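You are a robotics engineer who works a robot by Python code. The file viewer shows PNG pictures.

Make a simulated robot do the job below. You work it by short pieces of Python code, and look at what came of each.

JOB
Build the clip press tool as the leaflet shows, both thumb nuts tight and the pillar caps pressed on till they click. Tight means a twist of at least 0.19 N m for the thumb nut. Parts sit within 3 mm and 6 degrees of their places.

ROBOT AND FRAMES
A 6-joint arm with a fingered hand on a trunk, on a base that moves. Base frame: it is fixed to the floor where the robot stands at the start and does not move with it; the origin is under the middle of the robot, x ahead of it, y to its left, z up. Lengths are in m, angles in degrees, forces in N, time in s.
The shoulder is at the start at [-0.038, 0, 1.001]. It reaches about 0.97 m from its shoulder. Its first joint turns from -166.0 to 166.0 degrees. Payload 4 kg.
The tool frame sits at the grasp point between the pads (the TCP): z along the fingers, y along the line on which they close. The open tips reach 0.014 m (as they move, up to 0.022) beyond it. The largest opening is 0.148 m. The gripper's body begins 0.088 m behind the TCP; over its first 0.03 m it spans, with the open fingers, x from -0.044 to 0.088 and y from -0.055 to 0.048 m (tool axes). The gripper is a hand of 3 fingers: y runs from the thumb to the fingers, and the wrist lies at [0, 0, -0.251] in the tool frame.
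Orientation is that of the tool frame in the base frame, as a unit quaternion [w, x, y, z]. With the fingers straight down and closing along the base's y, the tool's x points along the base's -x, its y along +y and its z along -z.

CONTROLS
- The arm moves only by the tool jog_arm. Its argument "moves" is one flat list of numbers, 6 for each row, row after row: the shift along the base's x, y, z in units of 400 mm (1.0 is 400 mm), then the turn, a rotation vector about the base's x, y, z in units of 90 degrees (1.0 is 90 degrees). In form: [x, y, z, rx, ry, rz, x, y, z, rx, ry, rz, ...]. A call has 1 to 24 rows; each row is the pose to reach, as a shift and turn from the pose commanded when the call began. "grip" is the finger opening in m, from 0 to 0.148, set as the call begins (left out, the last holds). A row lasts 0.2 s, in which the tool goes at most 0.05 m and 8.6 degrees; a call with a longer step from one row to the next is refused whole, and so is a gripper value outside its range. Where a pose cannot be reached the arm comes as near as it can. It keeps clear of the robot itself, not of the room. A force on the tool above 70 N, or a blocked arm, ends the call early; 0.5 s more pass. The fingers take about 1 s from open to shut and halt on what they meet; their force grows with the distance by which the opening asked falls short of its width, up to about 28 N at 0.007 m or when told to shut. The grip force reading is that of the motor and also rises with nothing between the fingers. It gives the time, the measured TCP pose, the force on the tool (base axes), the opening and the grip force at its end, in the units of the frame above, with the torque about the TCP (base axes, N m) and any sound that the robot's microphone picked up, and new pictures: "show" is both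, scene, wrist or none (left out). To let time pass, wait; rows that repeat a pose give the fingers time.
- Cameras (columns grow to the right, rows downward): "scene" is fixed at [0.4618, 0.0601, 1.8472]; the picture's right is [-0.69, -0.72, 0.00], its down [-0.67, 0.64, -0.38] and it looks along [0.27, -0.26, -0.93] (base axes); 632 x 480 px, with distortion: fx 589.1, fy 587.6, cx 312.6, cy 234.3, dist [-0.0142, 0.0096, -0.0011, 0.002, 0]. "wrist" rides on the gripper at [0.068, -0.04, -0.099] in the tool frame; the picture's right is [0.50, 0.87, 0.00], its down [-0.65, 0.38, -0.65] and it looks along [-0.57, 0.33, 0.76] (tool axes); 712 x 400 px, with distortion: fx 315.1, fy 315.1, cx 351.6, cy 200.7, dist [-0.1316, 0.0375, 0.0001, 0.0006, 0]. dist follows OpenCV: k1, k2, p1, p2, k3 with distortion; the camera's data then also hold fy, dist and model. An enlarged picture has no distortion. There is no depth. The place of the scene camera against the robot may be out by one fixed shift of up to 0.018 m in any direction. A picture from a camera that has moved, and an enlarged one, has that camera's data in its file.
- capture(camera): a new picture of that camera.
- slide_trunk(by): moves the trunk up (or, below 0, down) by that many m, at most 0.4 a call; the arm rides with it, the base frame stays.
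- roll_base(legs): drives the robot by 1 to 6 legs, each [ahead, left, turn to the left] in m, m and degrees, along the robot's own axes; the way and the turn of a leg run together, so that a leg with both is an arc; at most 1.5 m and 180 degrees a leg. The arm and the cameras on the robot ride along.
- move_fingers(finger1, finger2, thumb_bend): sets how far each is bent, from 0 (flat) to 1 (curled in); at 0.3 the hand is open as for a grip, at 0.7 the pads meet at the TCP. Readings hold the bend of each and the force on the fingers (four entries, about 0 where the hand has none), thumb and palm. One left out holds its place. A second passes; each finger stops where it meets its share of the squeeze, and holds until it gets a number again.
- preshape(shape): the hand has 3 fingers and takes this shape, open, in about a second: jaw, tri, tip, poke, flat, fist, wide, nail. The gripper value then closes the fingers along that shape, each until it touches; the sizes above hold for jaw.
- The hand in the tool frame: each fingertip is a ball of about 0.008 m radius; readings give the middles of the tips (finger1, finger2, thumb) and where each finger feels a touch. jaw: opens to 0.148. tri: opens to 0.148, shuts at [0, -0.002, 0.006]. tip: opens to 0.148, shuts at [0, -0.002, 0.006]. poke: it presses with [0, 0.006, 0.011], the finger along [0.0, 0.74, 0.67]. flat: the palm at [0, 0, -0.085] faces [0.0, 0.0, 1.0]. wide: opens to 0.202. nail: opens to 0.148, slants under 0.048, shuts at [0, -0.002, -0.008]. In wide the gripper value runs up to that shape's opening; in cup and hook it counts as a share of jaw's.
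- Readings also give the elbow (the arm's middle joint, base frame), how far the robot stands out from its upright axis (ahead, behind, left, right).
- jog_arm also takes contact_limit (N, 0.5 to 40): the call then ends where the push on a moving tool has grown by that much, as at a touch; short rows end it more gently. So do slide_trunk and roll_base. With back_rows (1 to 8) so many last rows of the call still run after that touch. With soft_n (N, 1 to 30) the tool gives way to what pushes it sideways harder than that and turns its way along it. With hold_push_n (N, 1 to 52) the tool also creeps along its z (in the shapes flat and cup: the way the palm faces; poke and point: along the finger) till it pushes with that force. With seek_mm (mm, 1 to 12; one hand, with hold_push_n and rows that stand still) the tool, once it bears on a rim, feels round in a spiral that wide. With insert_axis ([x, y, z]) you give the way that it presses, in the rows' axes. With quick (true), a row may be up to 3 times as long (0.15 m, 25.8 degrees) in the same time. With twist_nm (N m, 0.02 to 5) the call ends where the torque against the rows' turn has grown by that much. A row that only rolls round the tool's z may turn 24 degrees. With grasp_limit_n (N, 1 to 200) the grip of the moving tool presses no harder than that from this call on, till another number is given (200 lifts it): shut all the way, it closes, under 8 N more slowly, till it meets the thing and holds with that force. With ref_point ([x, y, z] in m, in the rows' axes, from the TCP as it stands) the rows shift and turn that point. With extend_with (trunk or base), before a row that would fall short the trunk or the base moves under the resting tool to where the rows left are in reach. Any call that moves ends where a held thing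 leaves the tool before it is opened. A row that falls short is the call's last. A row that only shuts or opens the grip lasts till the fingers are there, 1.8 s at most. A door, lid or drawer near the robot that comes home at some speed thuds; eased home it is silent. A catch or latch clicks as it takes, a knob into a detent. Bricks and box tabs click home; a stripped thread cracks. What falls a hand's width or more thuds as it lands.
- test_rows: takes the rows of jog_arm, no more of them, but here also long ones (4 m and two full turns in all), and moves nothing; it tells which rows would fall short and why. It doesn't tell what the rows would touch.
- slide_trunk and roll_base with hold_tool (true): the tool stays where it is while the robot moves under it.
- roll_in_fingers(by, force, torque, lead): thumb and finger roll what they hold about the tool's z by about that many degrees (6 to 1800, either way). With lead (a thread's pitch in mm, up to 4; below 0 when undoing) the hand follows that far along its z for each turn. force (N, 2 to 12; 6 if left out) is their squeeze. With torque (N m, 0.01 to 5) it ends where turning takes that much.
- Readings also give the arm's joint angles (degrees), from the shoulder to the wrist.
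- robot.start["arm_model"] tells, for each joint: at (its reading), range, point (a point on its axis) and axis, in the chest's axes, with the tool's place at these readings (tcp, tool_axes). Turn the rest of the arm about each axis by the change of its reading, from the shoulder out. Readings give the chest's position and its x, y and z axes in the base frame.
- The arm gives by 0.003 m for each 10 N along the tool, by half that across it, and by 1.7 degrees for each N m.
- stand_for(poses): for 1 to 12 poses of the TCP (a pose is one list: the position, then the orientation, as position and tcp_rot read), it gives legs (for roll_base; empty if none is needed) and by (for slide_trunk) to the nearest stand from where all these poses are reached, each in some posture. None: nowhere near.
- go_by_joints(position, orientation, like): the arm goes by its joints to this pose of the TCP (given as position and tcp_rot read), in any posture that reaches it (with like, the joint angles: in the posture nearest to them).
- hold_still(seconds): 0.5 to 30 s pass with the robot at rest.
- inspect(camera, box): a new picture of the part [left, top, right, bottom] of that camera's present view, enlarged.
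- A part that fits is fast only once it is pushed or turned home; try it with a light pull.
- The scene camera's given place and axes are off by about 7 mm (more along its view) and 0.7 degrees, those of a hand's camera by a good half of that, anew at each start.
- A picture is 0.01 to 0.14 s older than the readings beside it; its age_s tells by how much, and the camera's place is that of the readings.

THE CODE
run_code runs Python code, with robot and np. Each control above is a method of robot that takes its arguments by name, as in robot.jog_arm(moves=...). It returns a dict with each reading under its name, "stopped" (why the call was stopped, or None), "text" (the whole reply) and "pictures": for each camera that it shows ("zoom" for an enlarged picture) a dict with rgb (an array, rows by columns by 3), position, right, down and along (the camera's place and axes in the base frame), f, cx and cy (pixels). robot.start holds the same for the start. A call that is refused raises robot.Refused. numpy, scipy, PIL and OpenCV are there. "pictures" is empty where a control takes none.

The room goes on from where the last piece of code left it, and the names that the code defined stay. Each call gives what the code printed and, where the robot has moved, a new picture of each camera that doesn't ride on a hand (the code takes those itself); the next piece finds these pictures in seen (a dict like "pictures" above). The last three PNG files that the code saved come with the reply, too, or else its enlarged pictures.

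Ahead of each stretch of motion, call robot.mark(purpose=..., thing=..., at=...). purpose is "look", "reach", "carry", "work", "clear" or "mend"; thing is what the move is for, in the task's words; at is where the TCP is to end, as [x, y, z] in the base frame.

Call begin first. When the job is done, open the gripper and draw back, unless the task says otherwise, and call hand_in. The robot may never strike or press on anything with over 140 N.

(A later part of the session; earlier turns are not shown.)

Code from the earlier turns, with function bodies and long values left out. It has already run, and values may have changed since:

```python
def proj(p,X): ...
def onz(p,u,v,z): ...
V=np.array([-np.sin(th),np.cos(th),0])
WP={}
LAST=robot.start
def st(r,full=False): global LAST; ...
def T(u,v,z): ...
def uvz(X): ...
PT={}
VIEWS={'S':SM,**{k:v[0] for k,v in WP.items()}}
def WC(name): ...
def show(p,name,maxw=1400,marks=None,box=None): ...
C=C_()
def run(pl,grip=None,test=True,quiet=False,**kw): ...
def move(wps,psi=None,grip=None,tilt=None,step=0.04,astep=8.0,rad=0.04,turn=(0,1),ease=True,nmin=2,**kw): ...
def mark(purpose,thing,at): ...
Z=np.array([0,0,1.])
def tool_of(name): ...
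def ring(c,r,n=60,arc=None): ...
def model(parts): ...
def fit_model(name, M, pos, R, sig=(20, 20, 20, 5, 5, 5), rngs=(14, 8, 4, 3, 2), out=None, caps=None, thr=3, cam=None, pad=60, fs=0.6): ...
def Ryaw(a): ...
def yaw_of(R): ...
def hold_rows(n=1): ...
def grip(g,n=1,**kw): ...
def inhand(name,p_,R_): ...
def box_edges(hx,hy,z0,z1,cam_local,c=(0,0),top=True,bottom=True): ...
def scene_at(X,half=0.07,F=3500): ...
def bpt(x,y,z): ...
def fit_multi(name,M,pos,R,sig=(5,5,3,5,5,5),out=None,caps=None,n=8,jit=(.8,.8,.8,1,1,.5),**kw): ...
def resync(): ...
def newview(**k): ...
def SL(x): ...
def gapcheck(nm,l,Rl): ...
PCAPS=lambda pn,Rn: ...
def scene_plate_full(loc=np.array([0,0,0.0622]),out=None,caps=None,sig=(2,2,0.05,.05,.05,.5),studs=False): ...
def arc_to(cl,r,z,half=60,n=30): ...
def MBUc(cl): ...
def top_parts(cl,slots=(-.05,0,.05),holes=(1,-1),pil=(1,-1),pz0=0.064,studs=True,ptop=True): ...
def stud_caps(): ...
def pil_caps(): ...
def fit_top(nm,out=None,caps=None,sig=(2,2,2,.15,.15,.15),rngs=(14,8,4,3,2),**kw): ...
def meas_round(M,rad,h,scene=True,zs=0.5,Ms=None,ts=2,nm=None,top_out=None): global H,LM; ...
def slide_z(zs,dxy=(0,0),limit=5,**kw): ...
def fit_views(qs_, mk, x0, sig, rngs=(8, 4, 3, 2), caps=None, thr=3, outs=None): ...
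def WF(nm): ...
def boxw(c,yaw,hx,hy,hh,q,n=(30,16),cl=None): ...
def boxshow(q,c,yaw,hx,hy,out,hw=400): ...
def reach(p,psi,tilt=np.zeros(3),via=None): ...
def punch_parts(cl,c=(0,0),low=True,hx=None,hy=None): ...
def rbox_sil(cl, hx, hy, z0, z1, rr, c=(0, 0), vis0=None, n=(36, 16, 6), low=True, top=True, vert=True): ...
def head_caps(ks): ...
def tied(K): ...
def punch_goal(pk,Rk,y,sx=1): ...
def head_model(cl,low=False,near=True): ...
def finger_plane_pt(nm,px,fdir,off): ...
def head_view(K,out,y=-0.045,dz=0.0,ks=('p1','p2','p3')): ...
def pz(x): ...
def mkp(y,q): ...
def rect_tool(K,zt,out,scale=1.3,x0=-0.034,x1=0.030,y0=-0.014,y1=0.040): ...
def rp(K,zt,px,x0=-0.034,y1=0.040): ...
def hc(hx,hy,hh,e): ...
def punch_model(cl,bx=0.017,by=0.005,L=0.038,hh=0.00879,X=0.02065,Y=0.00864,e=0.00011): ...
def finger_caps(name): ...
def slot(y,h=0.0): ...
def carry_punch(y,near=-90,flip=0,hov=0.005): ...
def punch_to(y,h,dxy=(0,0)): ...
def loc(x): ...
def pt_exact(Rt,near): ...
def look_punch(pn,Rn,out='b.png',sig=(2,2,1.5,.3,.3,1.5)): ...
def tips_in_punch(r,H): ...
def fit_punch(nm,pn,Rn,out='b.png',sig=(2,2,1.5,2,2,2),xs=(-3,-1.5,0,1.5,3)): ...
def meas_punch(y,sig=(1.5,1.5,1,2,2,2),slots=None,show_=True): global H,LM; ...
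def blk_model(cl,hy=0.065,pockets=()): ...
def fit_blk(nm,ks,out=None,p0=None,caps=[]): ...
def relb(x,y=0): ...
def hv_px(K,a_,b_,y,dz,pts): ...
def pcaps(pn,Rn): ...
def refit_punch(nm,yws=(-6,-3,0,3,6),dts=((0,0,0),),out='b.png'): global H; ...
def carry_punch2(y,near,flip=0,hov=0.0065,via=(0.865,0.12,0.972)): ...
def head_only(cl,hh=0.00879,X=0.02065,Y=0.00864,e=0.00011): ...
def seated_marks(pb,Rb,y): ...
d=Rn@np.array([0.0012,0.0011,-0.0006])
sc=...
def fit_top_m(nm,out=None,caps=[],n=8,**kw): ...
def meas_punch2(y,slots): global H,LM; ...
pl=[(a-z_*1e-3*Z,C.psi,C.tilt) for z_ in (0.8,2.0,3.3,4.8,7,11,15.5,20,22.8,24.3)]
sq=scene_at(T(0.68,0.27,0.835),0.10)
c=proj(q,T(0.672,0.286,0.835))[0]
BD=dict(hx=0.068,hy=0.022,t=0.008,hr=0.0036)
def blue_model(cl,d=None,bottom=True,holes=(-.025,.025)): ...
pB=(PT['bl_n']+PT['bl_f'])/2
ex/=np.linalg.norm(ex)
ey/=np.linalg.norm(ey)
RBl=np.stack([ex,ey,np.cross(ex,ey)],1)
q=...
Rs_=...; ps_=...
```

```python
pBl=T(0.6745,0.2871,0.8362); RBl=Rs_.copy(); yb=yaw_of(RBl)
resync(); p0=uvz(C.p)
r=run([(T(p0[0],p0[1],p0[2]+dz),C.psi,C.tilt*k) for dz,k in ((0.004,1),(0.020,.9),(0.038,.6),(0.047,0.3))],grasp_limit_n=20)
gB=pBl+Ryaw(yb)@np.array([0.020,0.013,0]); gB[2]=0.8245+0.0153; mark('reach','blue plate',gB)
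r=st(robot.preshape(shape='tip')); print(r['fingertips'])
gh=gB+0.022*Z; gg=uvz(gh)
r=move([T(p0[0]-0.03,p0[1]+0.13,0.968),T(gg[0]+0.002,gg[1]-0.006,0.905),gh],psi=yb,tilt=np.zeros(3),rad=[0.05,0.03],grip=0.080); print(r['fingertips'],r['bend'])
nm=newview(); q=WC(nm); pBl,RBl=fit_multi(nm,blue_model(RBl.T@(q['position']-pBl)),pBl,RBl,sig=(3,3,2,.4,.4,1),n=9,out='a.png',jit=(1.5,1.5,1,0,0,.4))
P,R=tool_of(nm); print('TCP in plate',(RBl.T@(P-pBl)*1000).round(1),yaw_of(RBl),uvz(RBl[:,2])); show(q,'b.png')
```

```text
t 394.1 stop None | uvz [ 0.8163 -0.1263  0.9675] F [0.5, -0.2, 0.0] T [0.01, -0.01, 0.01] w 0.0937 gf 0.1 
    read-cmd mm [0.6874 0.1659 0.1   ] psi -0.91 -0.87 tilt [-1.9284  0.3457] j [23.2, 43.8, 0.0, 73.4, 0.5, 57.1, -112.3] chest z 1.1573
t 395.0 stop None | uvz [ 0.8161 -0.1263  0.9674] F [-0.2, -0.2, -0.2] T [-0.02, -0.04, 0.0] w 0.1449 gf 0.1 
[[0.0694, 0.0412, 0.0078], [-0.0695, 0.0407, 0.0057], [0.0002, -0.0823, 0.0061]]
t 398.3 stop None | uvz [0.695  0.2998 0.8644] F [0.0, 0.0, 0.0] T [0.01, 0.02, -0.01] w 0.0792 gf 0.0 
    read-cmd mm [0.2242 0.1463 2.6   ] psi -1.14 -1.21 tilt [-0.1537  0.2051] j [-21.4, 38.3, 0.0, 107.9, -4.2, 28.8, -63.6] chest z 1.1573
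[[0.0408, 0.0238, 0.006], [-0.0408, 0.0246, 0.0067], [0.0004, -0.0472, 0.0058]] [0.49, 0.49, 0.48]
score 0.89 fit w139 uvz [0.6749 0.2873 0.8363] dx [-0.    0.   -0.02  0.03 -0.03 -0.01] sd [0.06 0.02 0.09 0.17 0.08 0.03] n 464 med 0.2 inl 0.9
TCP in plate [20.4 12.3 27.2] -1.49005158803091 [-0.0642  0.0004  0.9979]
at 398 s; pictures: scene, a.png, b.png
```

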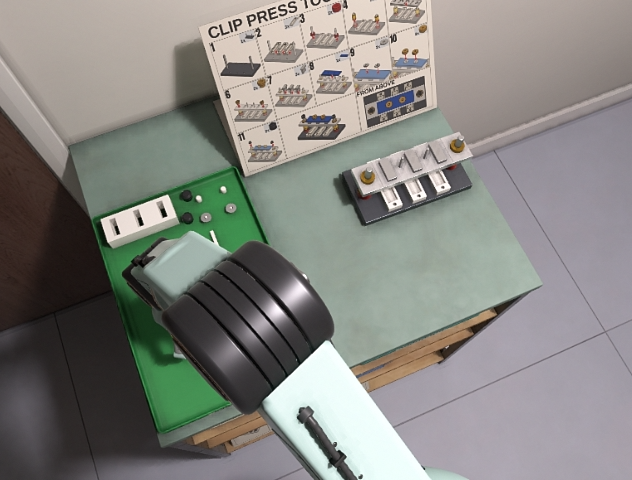

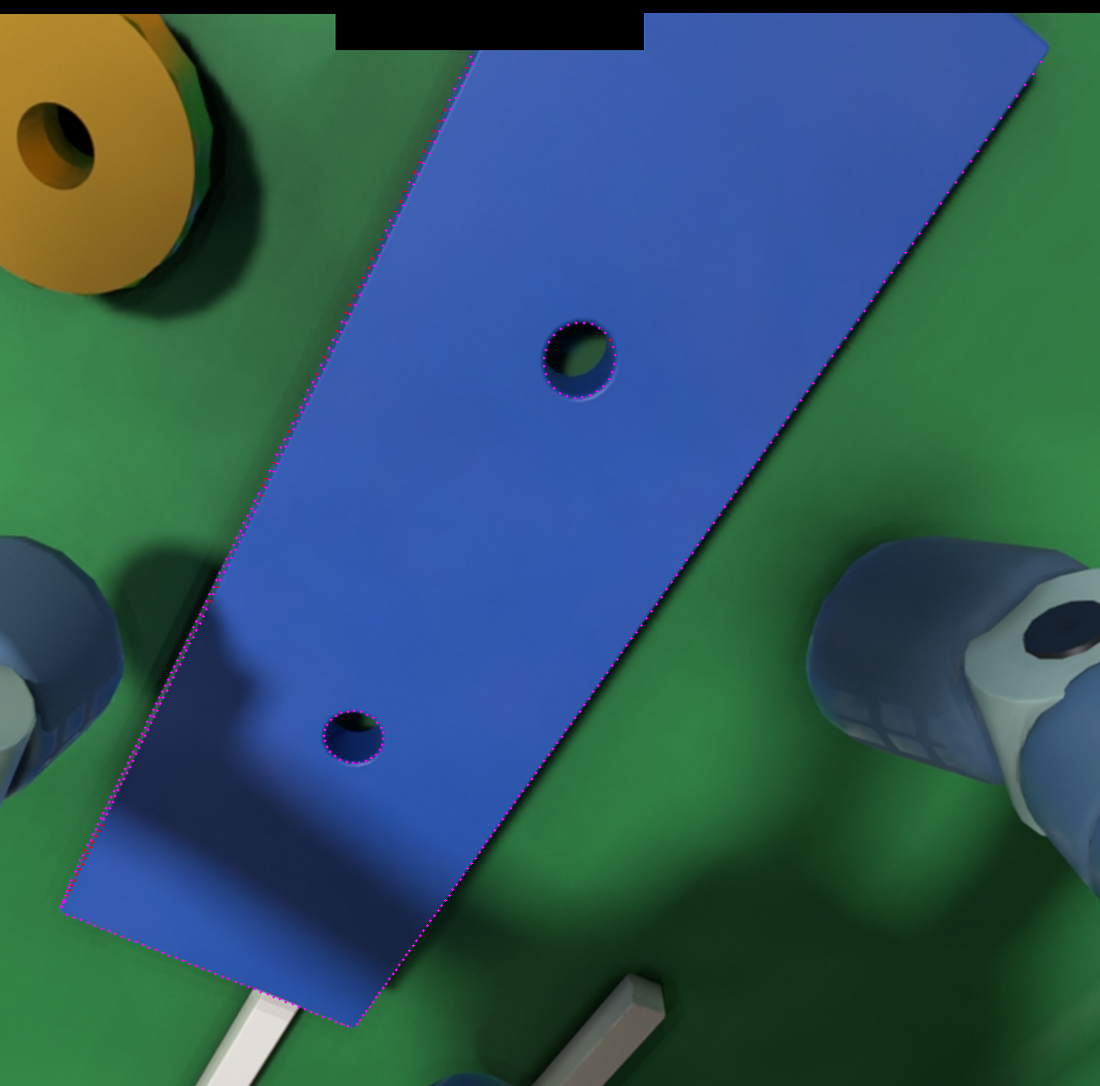

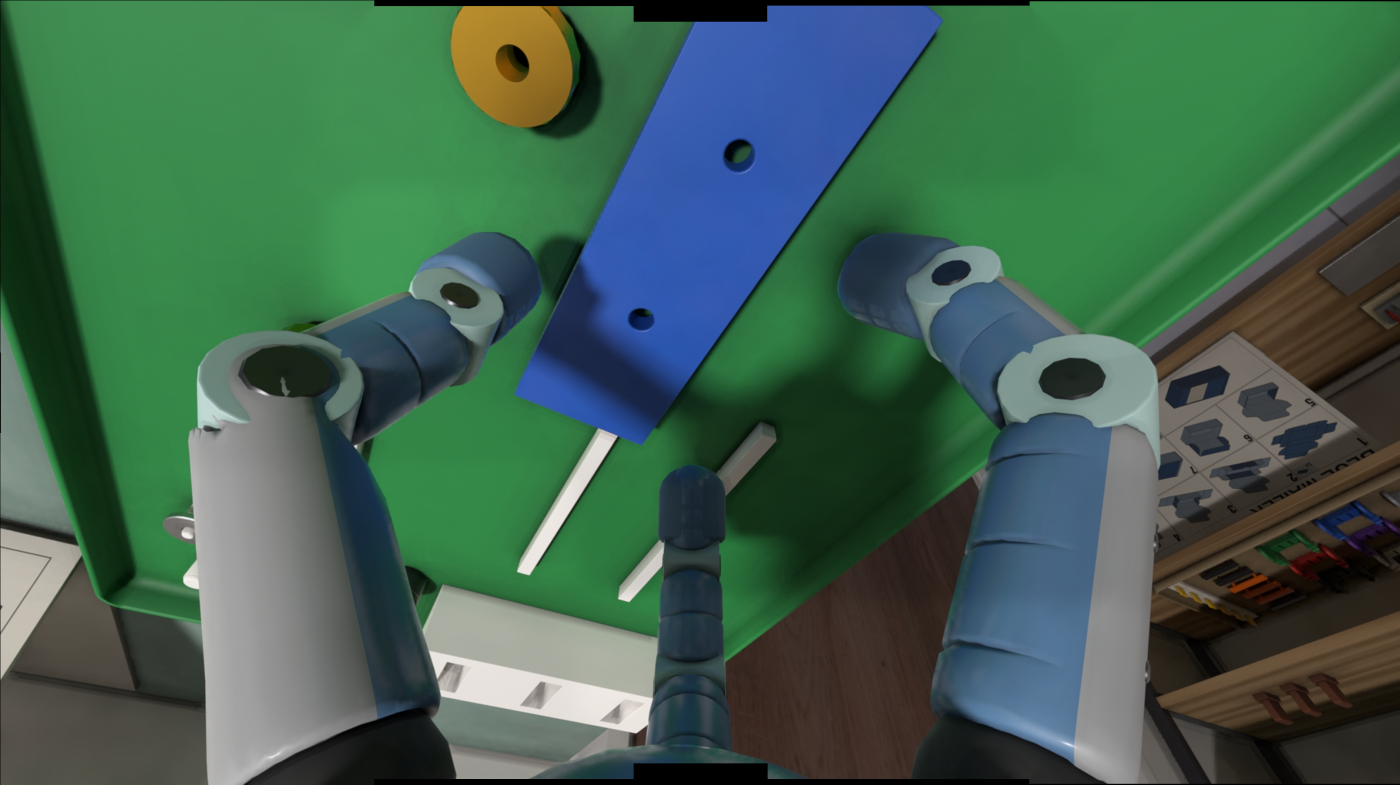

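```python
a=C.p+0.0005*V
r=run([(a-z*1e-3*Z,C.psi,C.tilt) for z in (4,9,14,19,22.5,24,25,26,27)],contact_limit=2.5)
print(r['fingertips'],r['finger forces'],r.get('touch'))
nm=newview(); q=WC(nm); pBl,RBl=fit_multi(nm,blue_model(RBl.T@(q['position']-pBl)),pBl,RBl,sig=(3,3,2,.4,.4,1),n=9,out='a.png',jit=(1.5,1.5,1,0,0,.4))
H=inhand(nm,pBl,RBl); print(tips_in_punch(LAST,H))
```

```text
t 400.2 stop stopped in row 7: the force on the tool changed by as much as was asked; the commanded pose now lies on the row's line, as far along as the tool got | uvz [0.6942 0.3005 0.8392] F [1.4, -0.2, 0.8] T [0.01, 0.02, 0.0] w 0.0796 gf 0.0 
    stopped in row 7: the force on the tool changed by as much as was asked; the commanded pose now lies on the row's line, as far along as the tool got
[[0.0408, 0.0238, 0.006], [-0.0408, 0.0246, 0.0067], [0.0004, -0.0472, 0.0058]] [0.2, 0.3, 0.0, 0.1, 0.0, 0.0] [None, [-0.0428, 0.0233, 0.0151], None]
score 0.91 fit w140 uvz [0.6746 0.2881 0.8358] dx [ 0.    0.    0.02 -0.09  0.02  0.  ] sd [0.05 0.02 0.07 0.14 0.06 0.02] n 475 med 0.29 inl 0.92
in hand mm [ 18.5082 -13.0104   3.317 ] axis z in tool [3.7031 0.3709] yaw -179.76
[[-22.6  36.7  -1. ]
 [ 58.8  37.9  -7. ]
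 [ 18.1 -34.1  -3.9]]
at 400 s; pictures: scene, a.png
```

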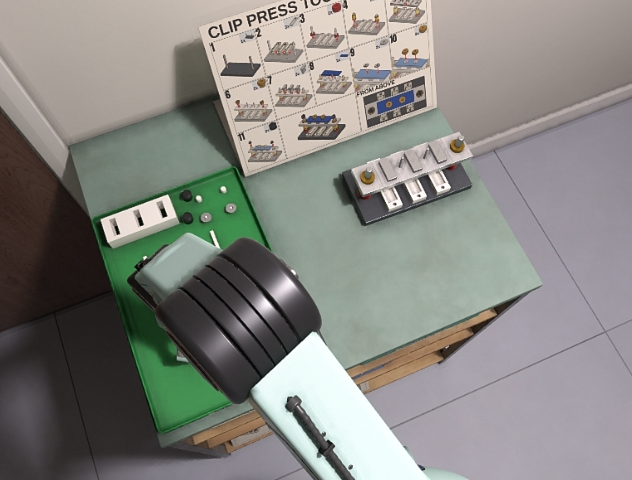

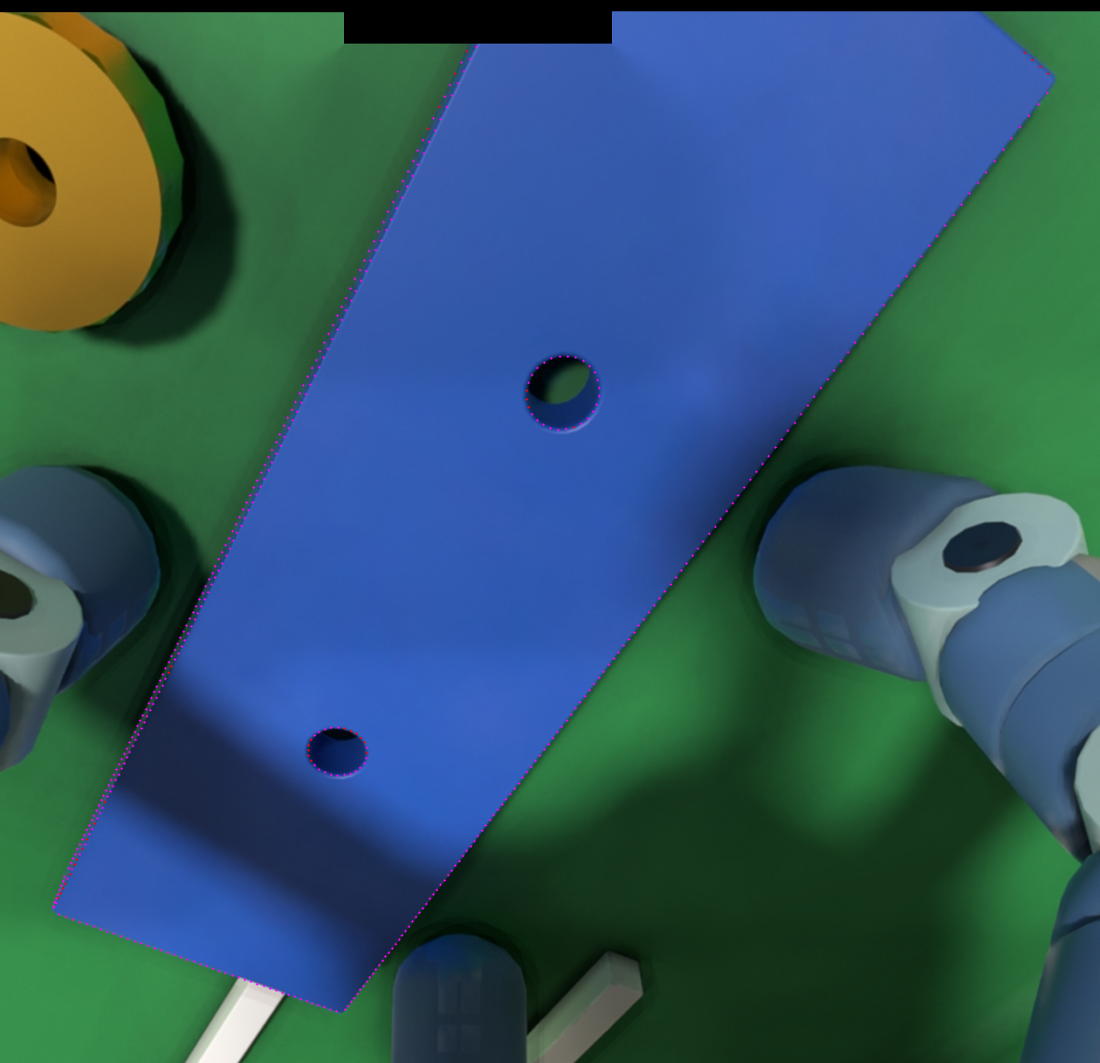

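```python
resync()
r=grip(0.0,n=2,grasp_limit_n=16)
def refit_blue(nm,out='a.png',jit=(2,2,1,1,.6,1.2),sig=(3,3,2,3,3,3),caps=None,n=12):
    global H
    P,R=tool_of(nm); q=WC(nm); p_,R_=P+R@H[0],R@H[1]
    p_,R_=fit_multi(nm,blue_model(R_.T@(q['position']-p_)),p_,R_,sig=sig,n=n,out=out,jit=jit,caps=caps)
    H=inhand(nm,p_,R_); print(tips_in_punch(LAST,H)); return p_,R_
nm=newview(); pBl,RBl=refit_blue(nm,n=18); print(uvz(np.array(LAST['contact_force'])))
```

```text
t 402.4 stop None | uvz [0.6943 0.3006 0.84  ] F [1.6, 1.0, 2.0] T [-0.01, -0.1, 0.01] w 0.0559 gf 11.8 
    tips [[0.0291, 0.0169, 0.0059], [-0.0239, 0.015, 0.0068], [0.0005, -0.0427, 0.0061]] ff [0.0, 4.3, 0.0, 0.1, 0.7] touch [None, [-0.0256, 0.0107, 0.0126], [0.0002, -0.0359, 0.0056]]
score 0.92 fit w141 uvz [0.6748 0.2876 0.8341] dx [ 0.   -0.   -0.    0.01 -0.   -0.  ] sd [0.05 0.02 0.08 0.16 0.06 0.03] n 383 med 0.27 inl 0.93
in hand mm [ 19.7324 -13.0857   4.125 ] axis z in tool [3.5356 0.3573] yaw -179.82
[[ -9.6  30.   -1. ]
 [ 43.3  28.3  -5.2]
 [ 19.2 -29.5  -3.3]]
[1.1169 1.5207 2.    ]
at 402 s; pictures: scene, a.png
```

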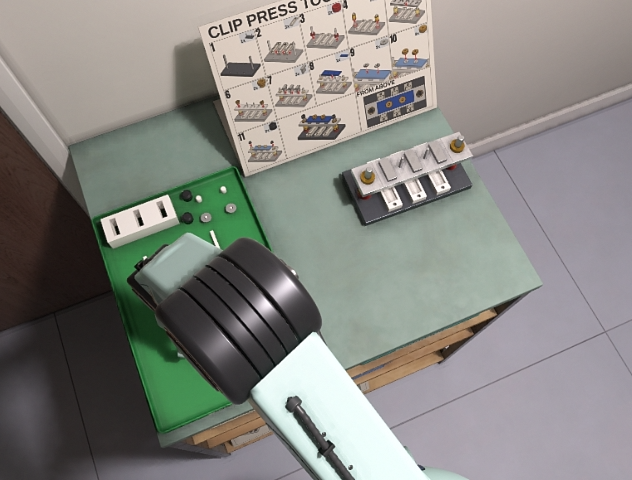

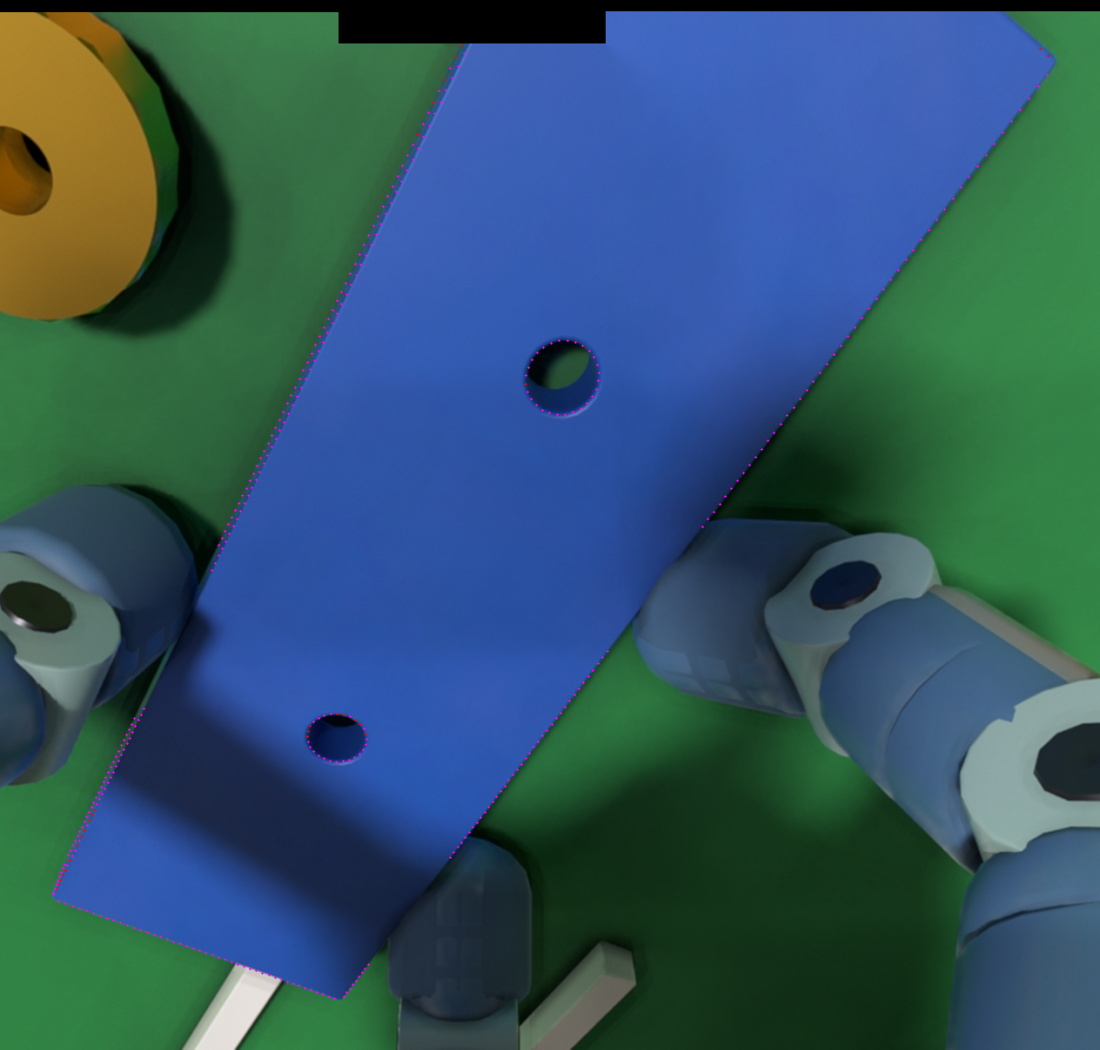

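```python
r=run(hold_rows(4),test=False,quiet=True,hold_push_n=4); print(r['fingertips'],r['finger forces'],r.get('touch'))
nm=newview(); pBl,RBl=refit_blue(nm,n=15); print(uvz(np.array(LAST['contact_force'])))
```

```text
t 403.6 stop None | uvz [0.6944 0.3001 0.8398] F [1.9, 1.7, 3.4] T [-0.06, 0.03, -0.04] w 0.0505 gf 15.7 
    ['t: 403.6', 'position: [0.7562, 0.0221, 0.8398]']
[[0.0148, 0.0125, 0.0017], [-0.0124, 0.0123, 0.0027], [-0.0005, -0.0416, 0.0068]] [9.8, 12.7, 0.0, 0.0, 21.3, 0.0] [[0.0146, 0.0072, 0.0015], [-0.0122, 0.0074, 0.0029], [0.0006, -0.0374, 0.0065]]
score 0.88 fit w142 uvz [0.6729 0.2864 0.8363] dx [-0. -0.  0. -0.  0.  0.] sd [0.05 0.02 0.06 0.15 0.06 0.03] n 335 med 0.32 inl 0.87
in hand mm [ 19.6977 -14.5735   2.5364] axis z in tool [ 3.269  -1.4619] yaw -179.75
[[  4.8  27.1  -0.1]
 [ 31.9  27.   -2.7]
 [ 20.  -27.1  -4.7]]
[1.1368 2.282  3.4   ]
at 404 s; pictures: scene, a.png
```

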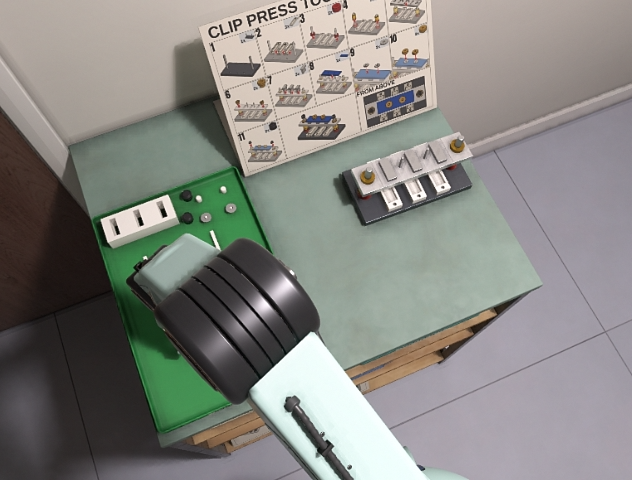

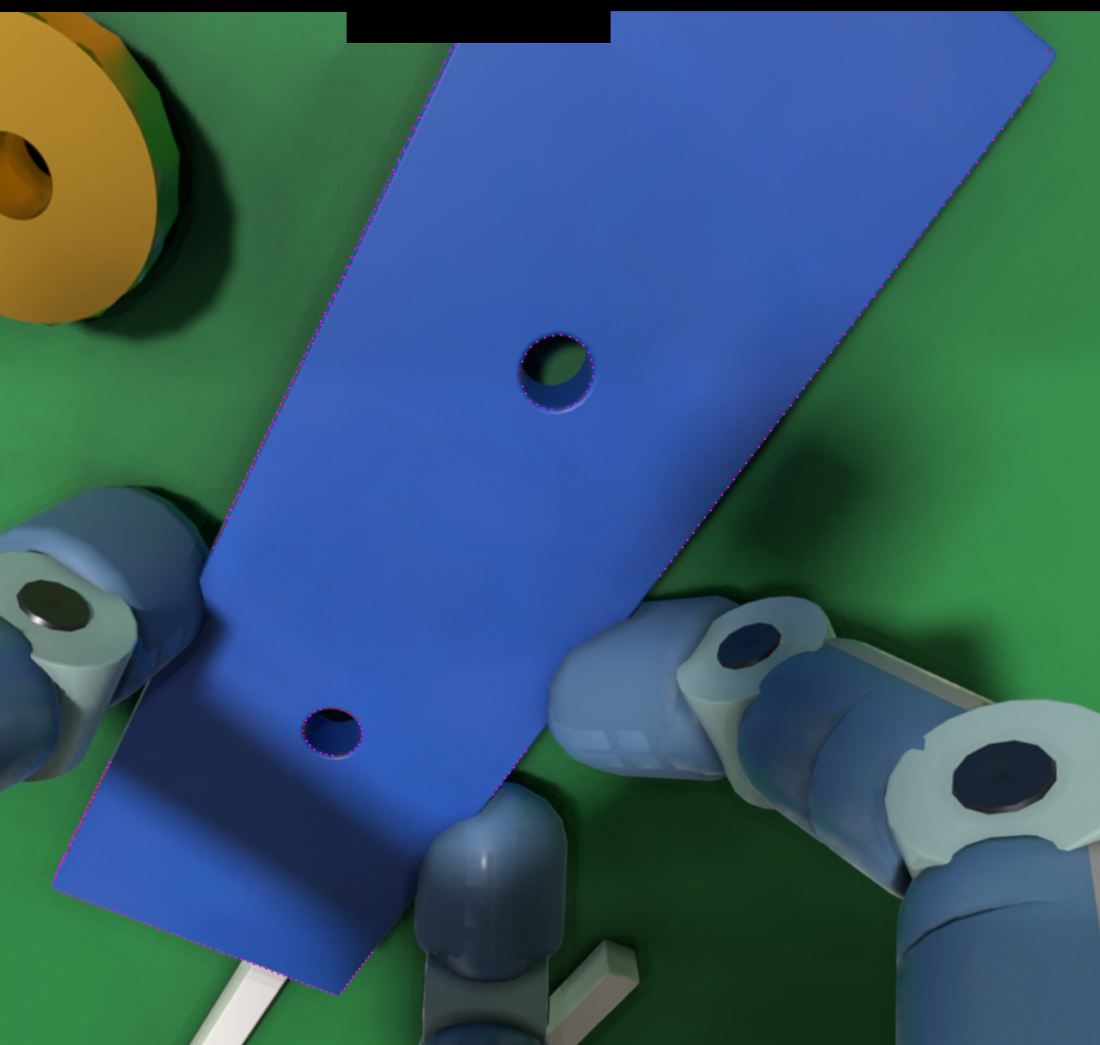

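```python
a=C.p.copy(); mark('carry','blue plate',bpt(*slot(0,0.020)))
r=run([(a+z*1e-3*Z,C.psi,C.tilt) for z in (1.5,4,8,11,12,12,12)]); print(r['fingertips'],r['finger forces'],r.get('touch'),[l for l in r['text'].split('\n') if 'mean' in l])
nm=newview(); pBl,RBl=refit_blue(nm,n=15,jit=(1,1,1,1.5,2,.6),sig=(3,3,3,5,5,3))
```

```text
t 405.2 stop None | uvz [0.6941 0.2994 0.8489] F [0.4, 0.6, -3.0] T [0.02, -0.02, 0.03] w 0.0484 gf 16.3 
    read-cmd mm [-0.3356 -0.7793 -2.9   ] psi -1.14 -1.14 tilt [-0.0204  0.1128] j [-21.5, 40.1, 0.0, 107.6, -4.3, 27.2, -63.4] chest z 1.1573
[[0.0108, 0.0121, 0.0011], [-0.0099, 0.0126, 0.0023], [-0.0005, -0.0416, 0.0068]] [7.8, 10.5, 0.0, 0.0, 18.8, 0.0] [[0.0103, 0.007, 0.0041], [-0.0091, 0.0067, 0.002], [-0.0003, -0.0375, 0.0064]] ['mean force: [-0.39, 0.25, -3.09]']
score 0.92 fit w143 uvz [0.6742 0.286  0.843 ] dx [ 0.    0.   -0.   -0.01  0.    0.  ] sd [0.07 0.02 0.09 0.22 0.08 0.05] n 249 med 0.3 inl 0.93
in hand mm [ 20.5264 -15.0751   5.5911] axis z in tool [ 9.7701 -1.6096] yaw 178.72
[[ 10.9  27.    2. ]
 [ 31.1  26.9  -2.7]
 [ 19.9 -27.1  -4. ]]
at 405 s; pictures: scene, a.png
```

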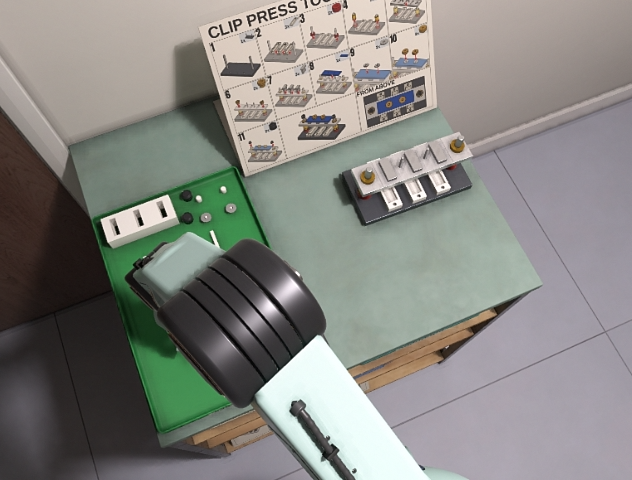

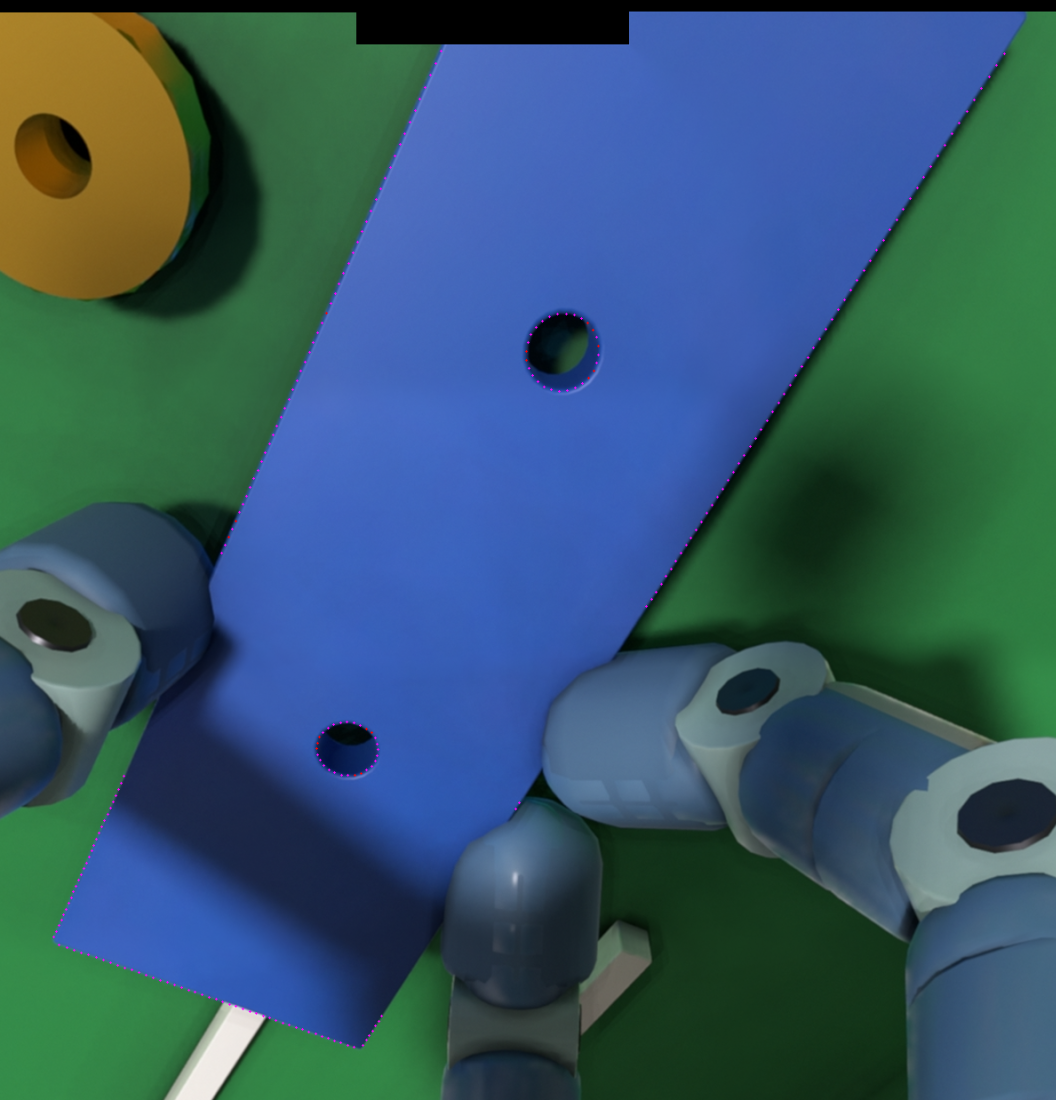

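```python
q=WC('w139')
def batten(cl,hx=0.07,hy=0.003,h=0.008): return model(box_edges(hx,hy,-h,0,cl))
for h_ in (0.006,0.007,0.008):
    pc=T(0.793,0.350,0.8245+h_); print(h_,end=' ')
    p_,R_=fit_multi('w139',batten(Ryaw(0).T@(q['position']-pc),h=h_),pc,Ryaw(0.3),sig=(4,3,.5,.1,.1,1),n=12,jit=(2,1.5,.2,0,0,.4),out='a.png' if h_==0.008 else None)
sc=1400/q['rgb'].shape[1]
for nme,px in dict(b1_far_L=(529,575),b1_far_R=(517,571),b1_at_plate_L=(619,437),b1_at_plate_R=(601,429),b2_near=(768,430)).items():
    print(nme,uvz(onz(q,np.array(px)/sc,0.8325)).round(4))
```

```text
Traceback (most recent call last):
  File "code222", line 1, in <module>
    q=WC('w139')
  File "code19", line 5, in WC
    def WC(name): return corr(VIEWS[name],HE,DN.get(GRP[name],np.zeros(6)))
                              ~~~~~^^^^^^
KeyError: 'w139'
at 405 s; pictures: none, as the robot has not moved
```

```python
print(list(VIEWS)[-6:]); q=WC('w140'); show(q,'b.png')
def batten(cl,hx=0.07,hy=0.003,h=0.008): return model(box_edges(hx,hy,-h,0,cl))
for h_ in (0.006,0.007,0.008):
    pc=T(0.793,0.350,0.8242+h_); print(h_,end=' ')
    p_,R_=fit_multi('w140',batten(Ryaw(0).T@(q['position']-pc),h=h_),pc,Ryaw(0.3),sig=(4,3,.5,.1,.1,1),n=12,jit=(2,1.5,.2,0,0,.4),out='a.png' if h_==0.008 else None)
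```

```text
['w44', 'w65', 'w140', 'w141', 'w142', 'w143']
0.006 score 0.56 fit w140 uvz [0.7952 0.3499 0.8312] dx [-0.43 -0.39  0.49 -0.    0.    0.02] sd [0.49 0.38 0.47 0.1  0.1  0.09] n 251 med 0.7 inl 0.55
0.007 score 0.7 fit w140 uvz [0.797  0.3509 0.8302] dx [ 0.41  0.35 -0.44  0.03 -0.    0.  ] sd [0.42 0.33 0.42 0.1  0.1  0.09] n 251 med 0.55 inl 0.77
0.008 score 0.53 fit w140 uvz [0.7951 0.3494 0.8319] dx [ 0.06  0.04 -0.05  0.02  0.01  0.  ] sd [0.47 0.37 0.46 0.1  0.1  0.09] n 257 med 0.56 inl 0.6
at 405 s; pictures: b.png, a.png
```

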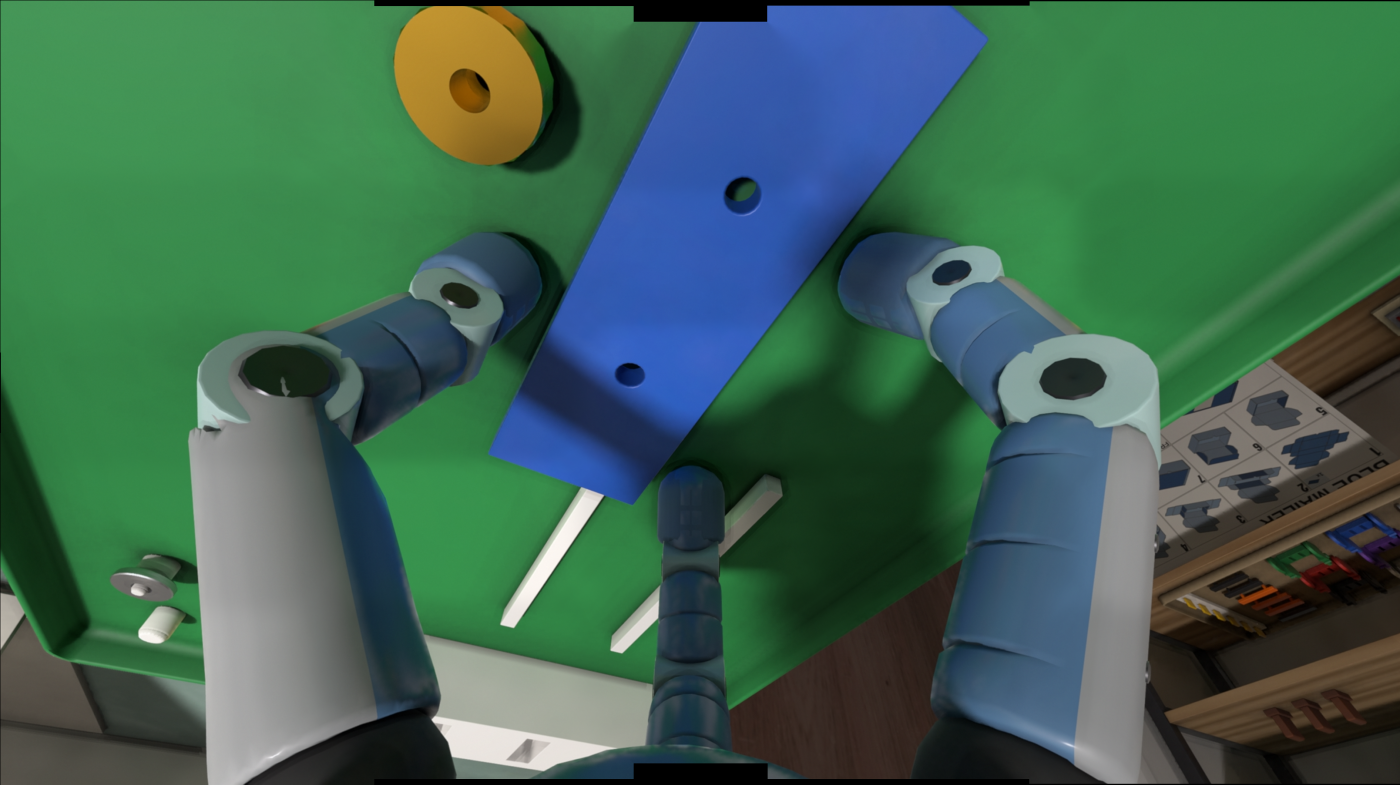

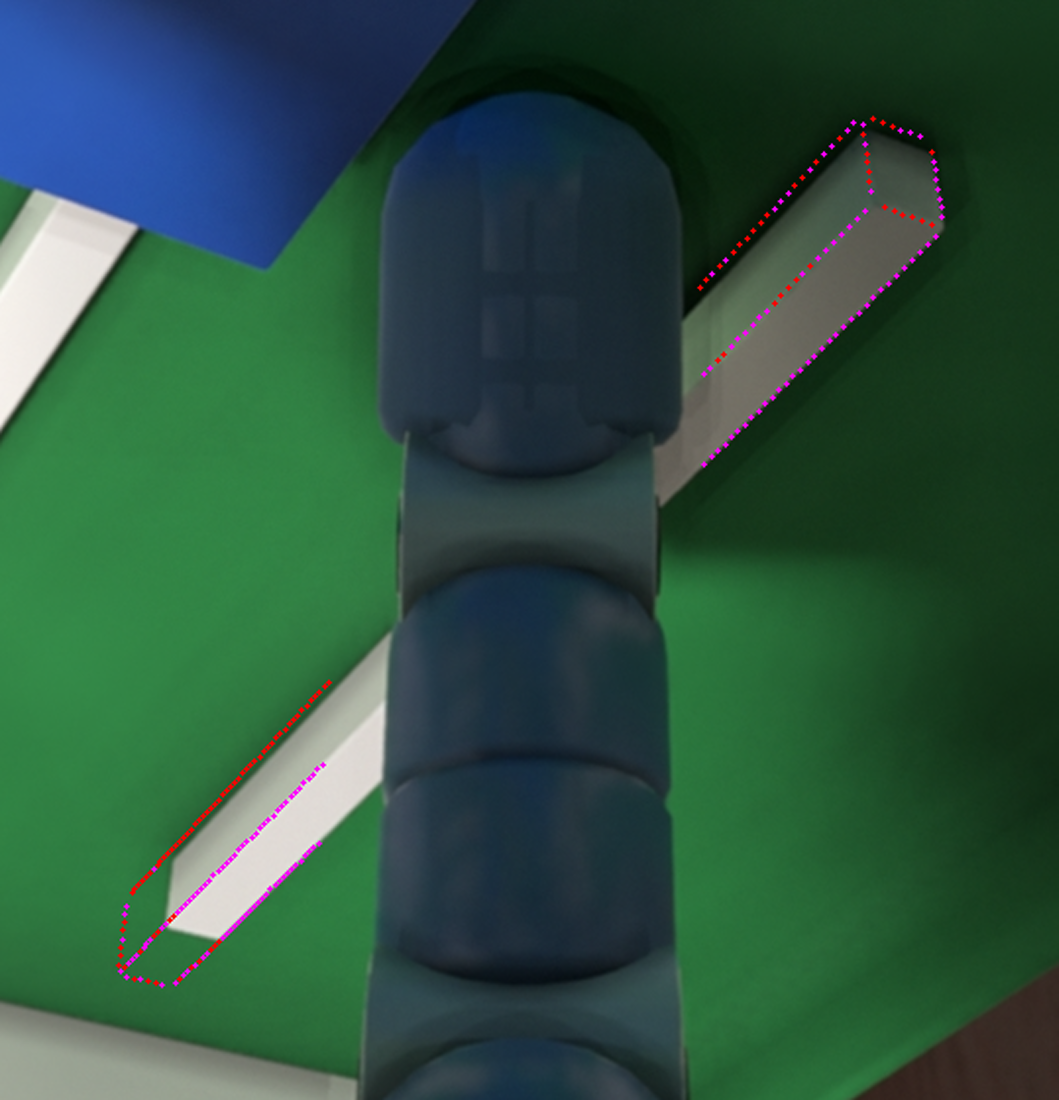

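```python
sc=1400/q['rgb'].shape[1]
print([uvz(onz(q,np.array(px)/sc,0.8312)).round(4) for px in ((583,488),(604,494),(502,625),(513,627))])
a=C.p.copy(); d=T(0.040,0.0142,0); mark('mend','blue plate',a+d-0.009*Z)
pl=[(a+d*f-z*1e-3*Z,C.psi,C.tilt) for f,z in ((0.08,0.3),(0.25,1),(0.45,1.8),(0.65,2.6),(0.83,3.4),(0.96,4.5),(1,6.5),(1,8.5),(1,10))]
r=run(pl,contact_limit=6); print(r['fingertips'],r['finger forces'],r.get('touch'),uvz(np.array(r['contact_force'])))
nm=newview(); H=(H[0],H[1]); pBl,RBl=refit_blue(nm,n=24,jit=(1.5,1.5,1.5,1.5,4,1.2),sig=(3,3,3,5,6,3)); print(uvz(pBl),yaw_of(RBl),uvz(RBl[:,2]))
```

```text
Traceback (most recent call last):
  File "code224", line 2, in <module>
    print([uvz(onz(q,np.array(px)/sc,0.8312)).round(4) for px in ((583,488),(604,494),(502,625),(513,627))])
               ~~~^^^^^^^^^^^^^^^^^^^^^^^^^^
TypeError: onz() missing 1 required positional argument: 'z'
at 405 s; pictures: none, as the robot has not moved
```

```python
print([uvz(onz(q,px[0]/sc,px[1]/sc,0.8312)).round(4) for px in ((583,488),(604,494),(502,625),(513,627))])
```

```text
[array([0.7535, 0.2953, 0.8312]), array([0.753 , 0.3022, 0.8312]), array([0.855 , 0.2986, 0.8312]), array([0.8544, 0.3032, 0.8312])]
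at 405 s; pictures: none, as the robot has not moved
```

```python
a=C.p.copy(); d=T(0.040,0.0136,0); mark('mend','blue plate',a+d-0.009*Z)
pl=[(a+d*f-z*1e-3*Z,C.psi,C.tilt) for f,z in ((0.08,0.3),(0.25,1),(0.45,1.8),(0.65,2.6),(0.83,3.4),(0.96,4.5),(1,6.5),(1,8.5),(1,10))]
r=run(pl,contact_limit=6); print(r['fingertips'],r['finger forces'],r.get('touch'),uvz(np.array(r['contact_force'])))
nm=newview(); pBl,RBl=refit_blue(nm,n=24,jit=(1.5,1.5,1.5,1.5,4,1.2),sig=(3,3,3,5,6,3)); print(uvz(pBl),yaw_of(RBl),uvz(RBl[:,2])); show(WC(nm),'b.png')
```

```text
t 408.4 stop stopped in row 9: the force on the tool changed by as much as was asked; the commanded pose now lies on the row's line, as far along as the tool got | uvz [0.7333 0.3147 0.8412] F [0.6, 1.3, -1.8] T [0.01, 0.03, -0.02] w 0.0497 gf 15.9 
    stopped in row 9: the force on the tool changed by as much as was asked; the commanded pose now lies on the row's line, as far along as the tool got
[[0.0124, 0.0105, 0.0015], [-0.0101, 0.0108, 0.0014], [-0.0001, -0.0429, 0.006]] [9.9, 11.5, 0.0, 0.1, 21.2, 0.0] [[0.0115, 0.0053, 0.0042], [-0.0102, 0.006, 0.0013], [-0.0003, -0.0382, 0.0058]] [ 0.0768  1.4297 -1.8   ]
score 0.95 fit w144 uvz [0.7111 0.2974 0.8375] dx [-0.01 -0.    0.01  0.02 -0.01  0.  ] sd [0.06 0.02 0.08 0.2  0.06 0.03] n 248 med 0.2 inl 0.95
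in hand mm [ 20.5759 -16.8763   3.5582] axis z in tool [ 4.7093 -1.7245] yaw 178.43
[[  9.1  27.2   0.6]
 [ 31.5  26.8  -1.2]
 [ 19.7 -26.7  -3.3]]
[0.7111 0.2974 0.8375] 0.3904121132450653 [-0.0774 -0.027   0.9966]
at 408 s; pictures: scene, a.png, b.png
```

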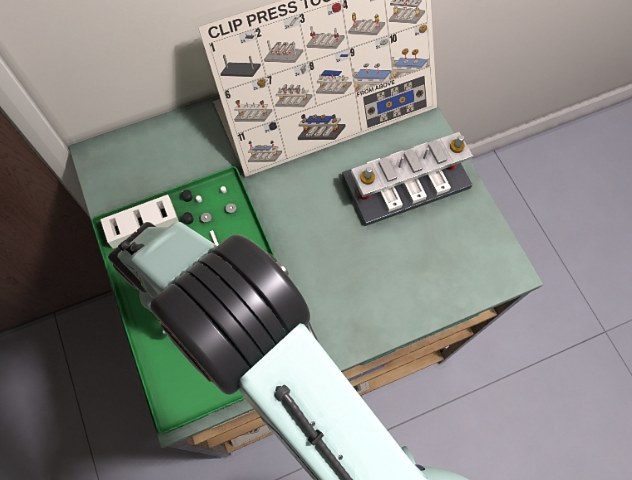

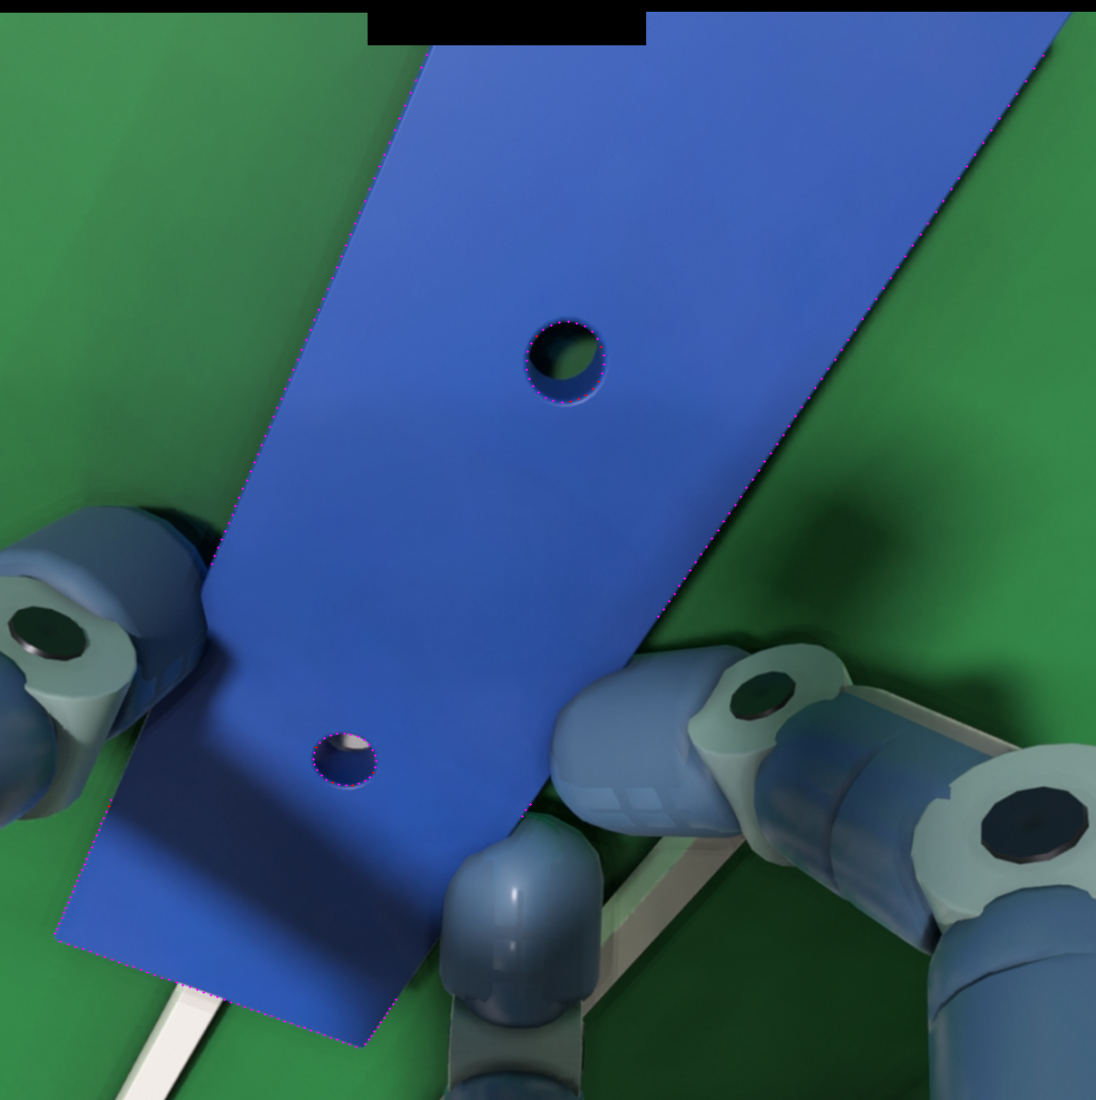

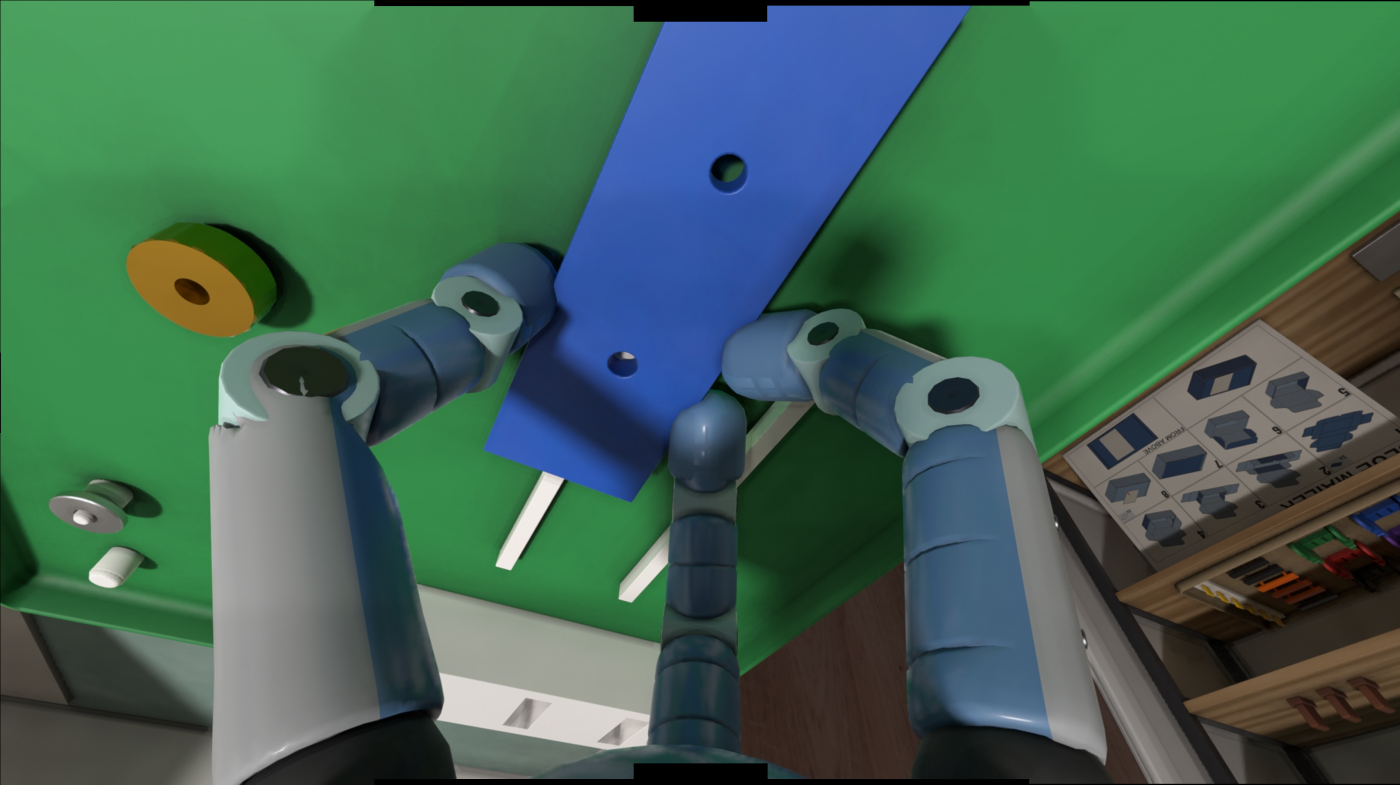

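```python
resync()
r=st(robot.move_fingers(finger1=0.572,finger2=0.572,thumb_bend=0.42)); print(r['fingertips'],r['finger forces'])
nm=newview(); pBl,RBl=refit_blue(nm,n=15,jit=(1,1,1,1.5,1,.8),sig=(3,3,3,5,6,3)); print(uvz(pBl),yaw_of(RBl),uvz(RBl[:,2]))
```

```text
t 409.6 stop None | uvz [0.7334 0.3147 0.8408] F [0.2, -0.6, -0.4] T [0.02, 0.02, 0.01] w 0.065 gf 0.0 
[[0.0257, 0.0155, 0.0044], [-0.0275, 0.016, 0.0051], [-0.0001, -0.0594, 0.0055]] [0.0, 0.1, 0.1, 0.0, 0.1, 0.0]
score 0.9 fit w145 uvz [0.7111 0.2971 0.8375] dx [-0.   -0.    0.   -0.01  0.   -0.  ] sd [0.07 0.02 0.08 0.19 0.07 0.03] n 333 med 0.24 inl 0.9
in hand mm [ 20.6672 -17.1151   3.0651] axis z in tool [ 5.037  -0.1379] yaw 178.91
[[ -4.5  32.7  -1. ]
 [ 48.4  32.2  -6.3]
 [ 19.7 -42.7  -4.1]]
[0.7111 0.2971 0.8375] -0.044170162236651246 [-0.0834  0.0005  0.9965]
at 410 s; pictures: scene, a.png
```

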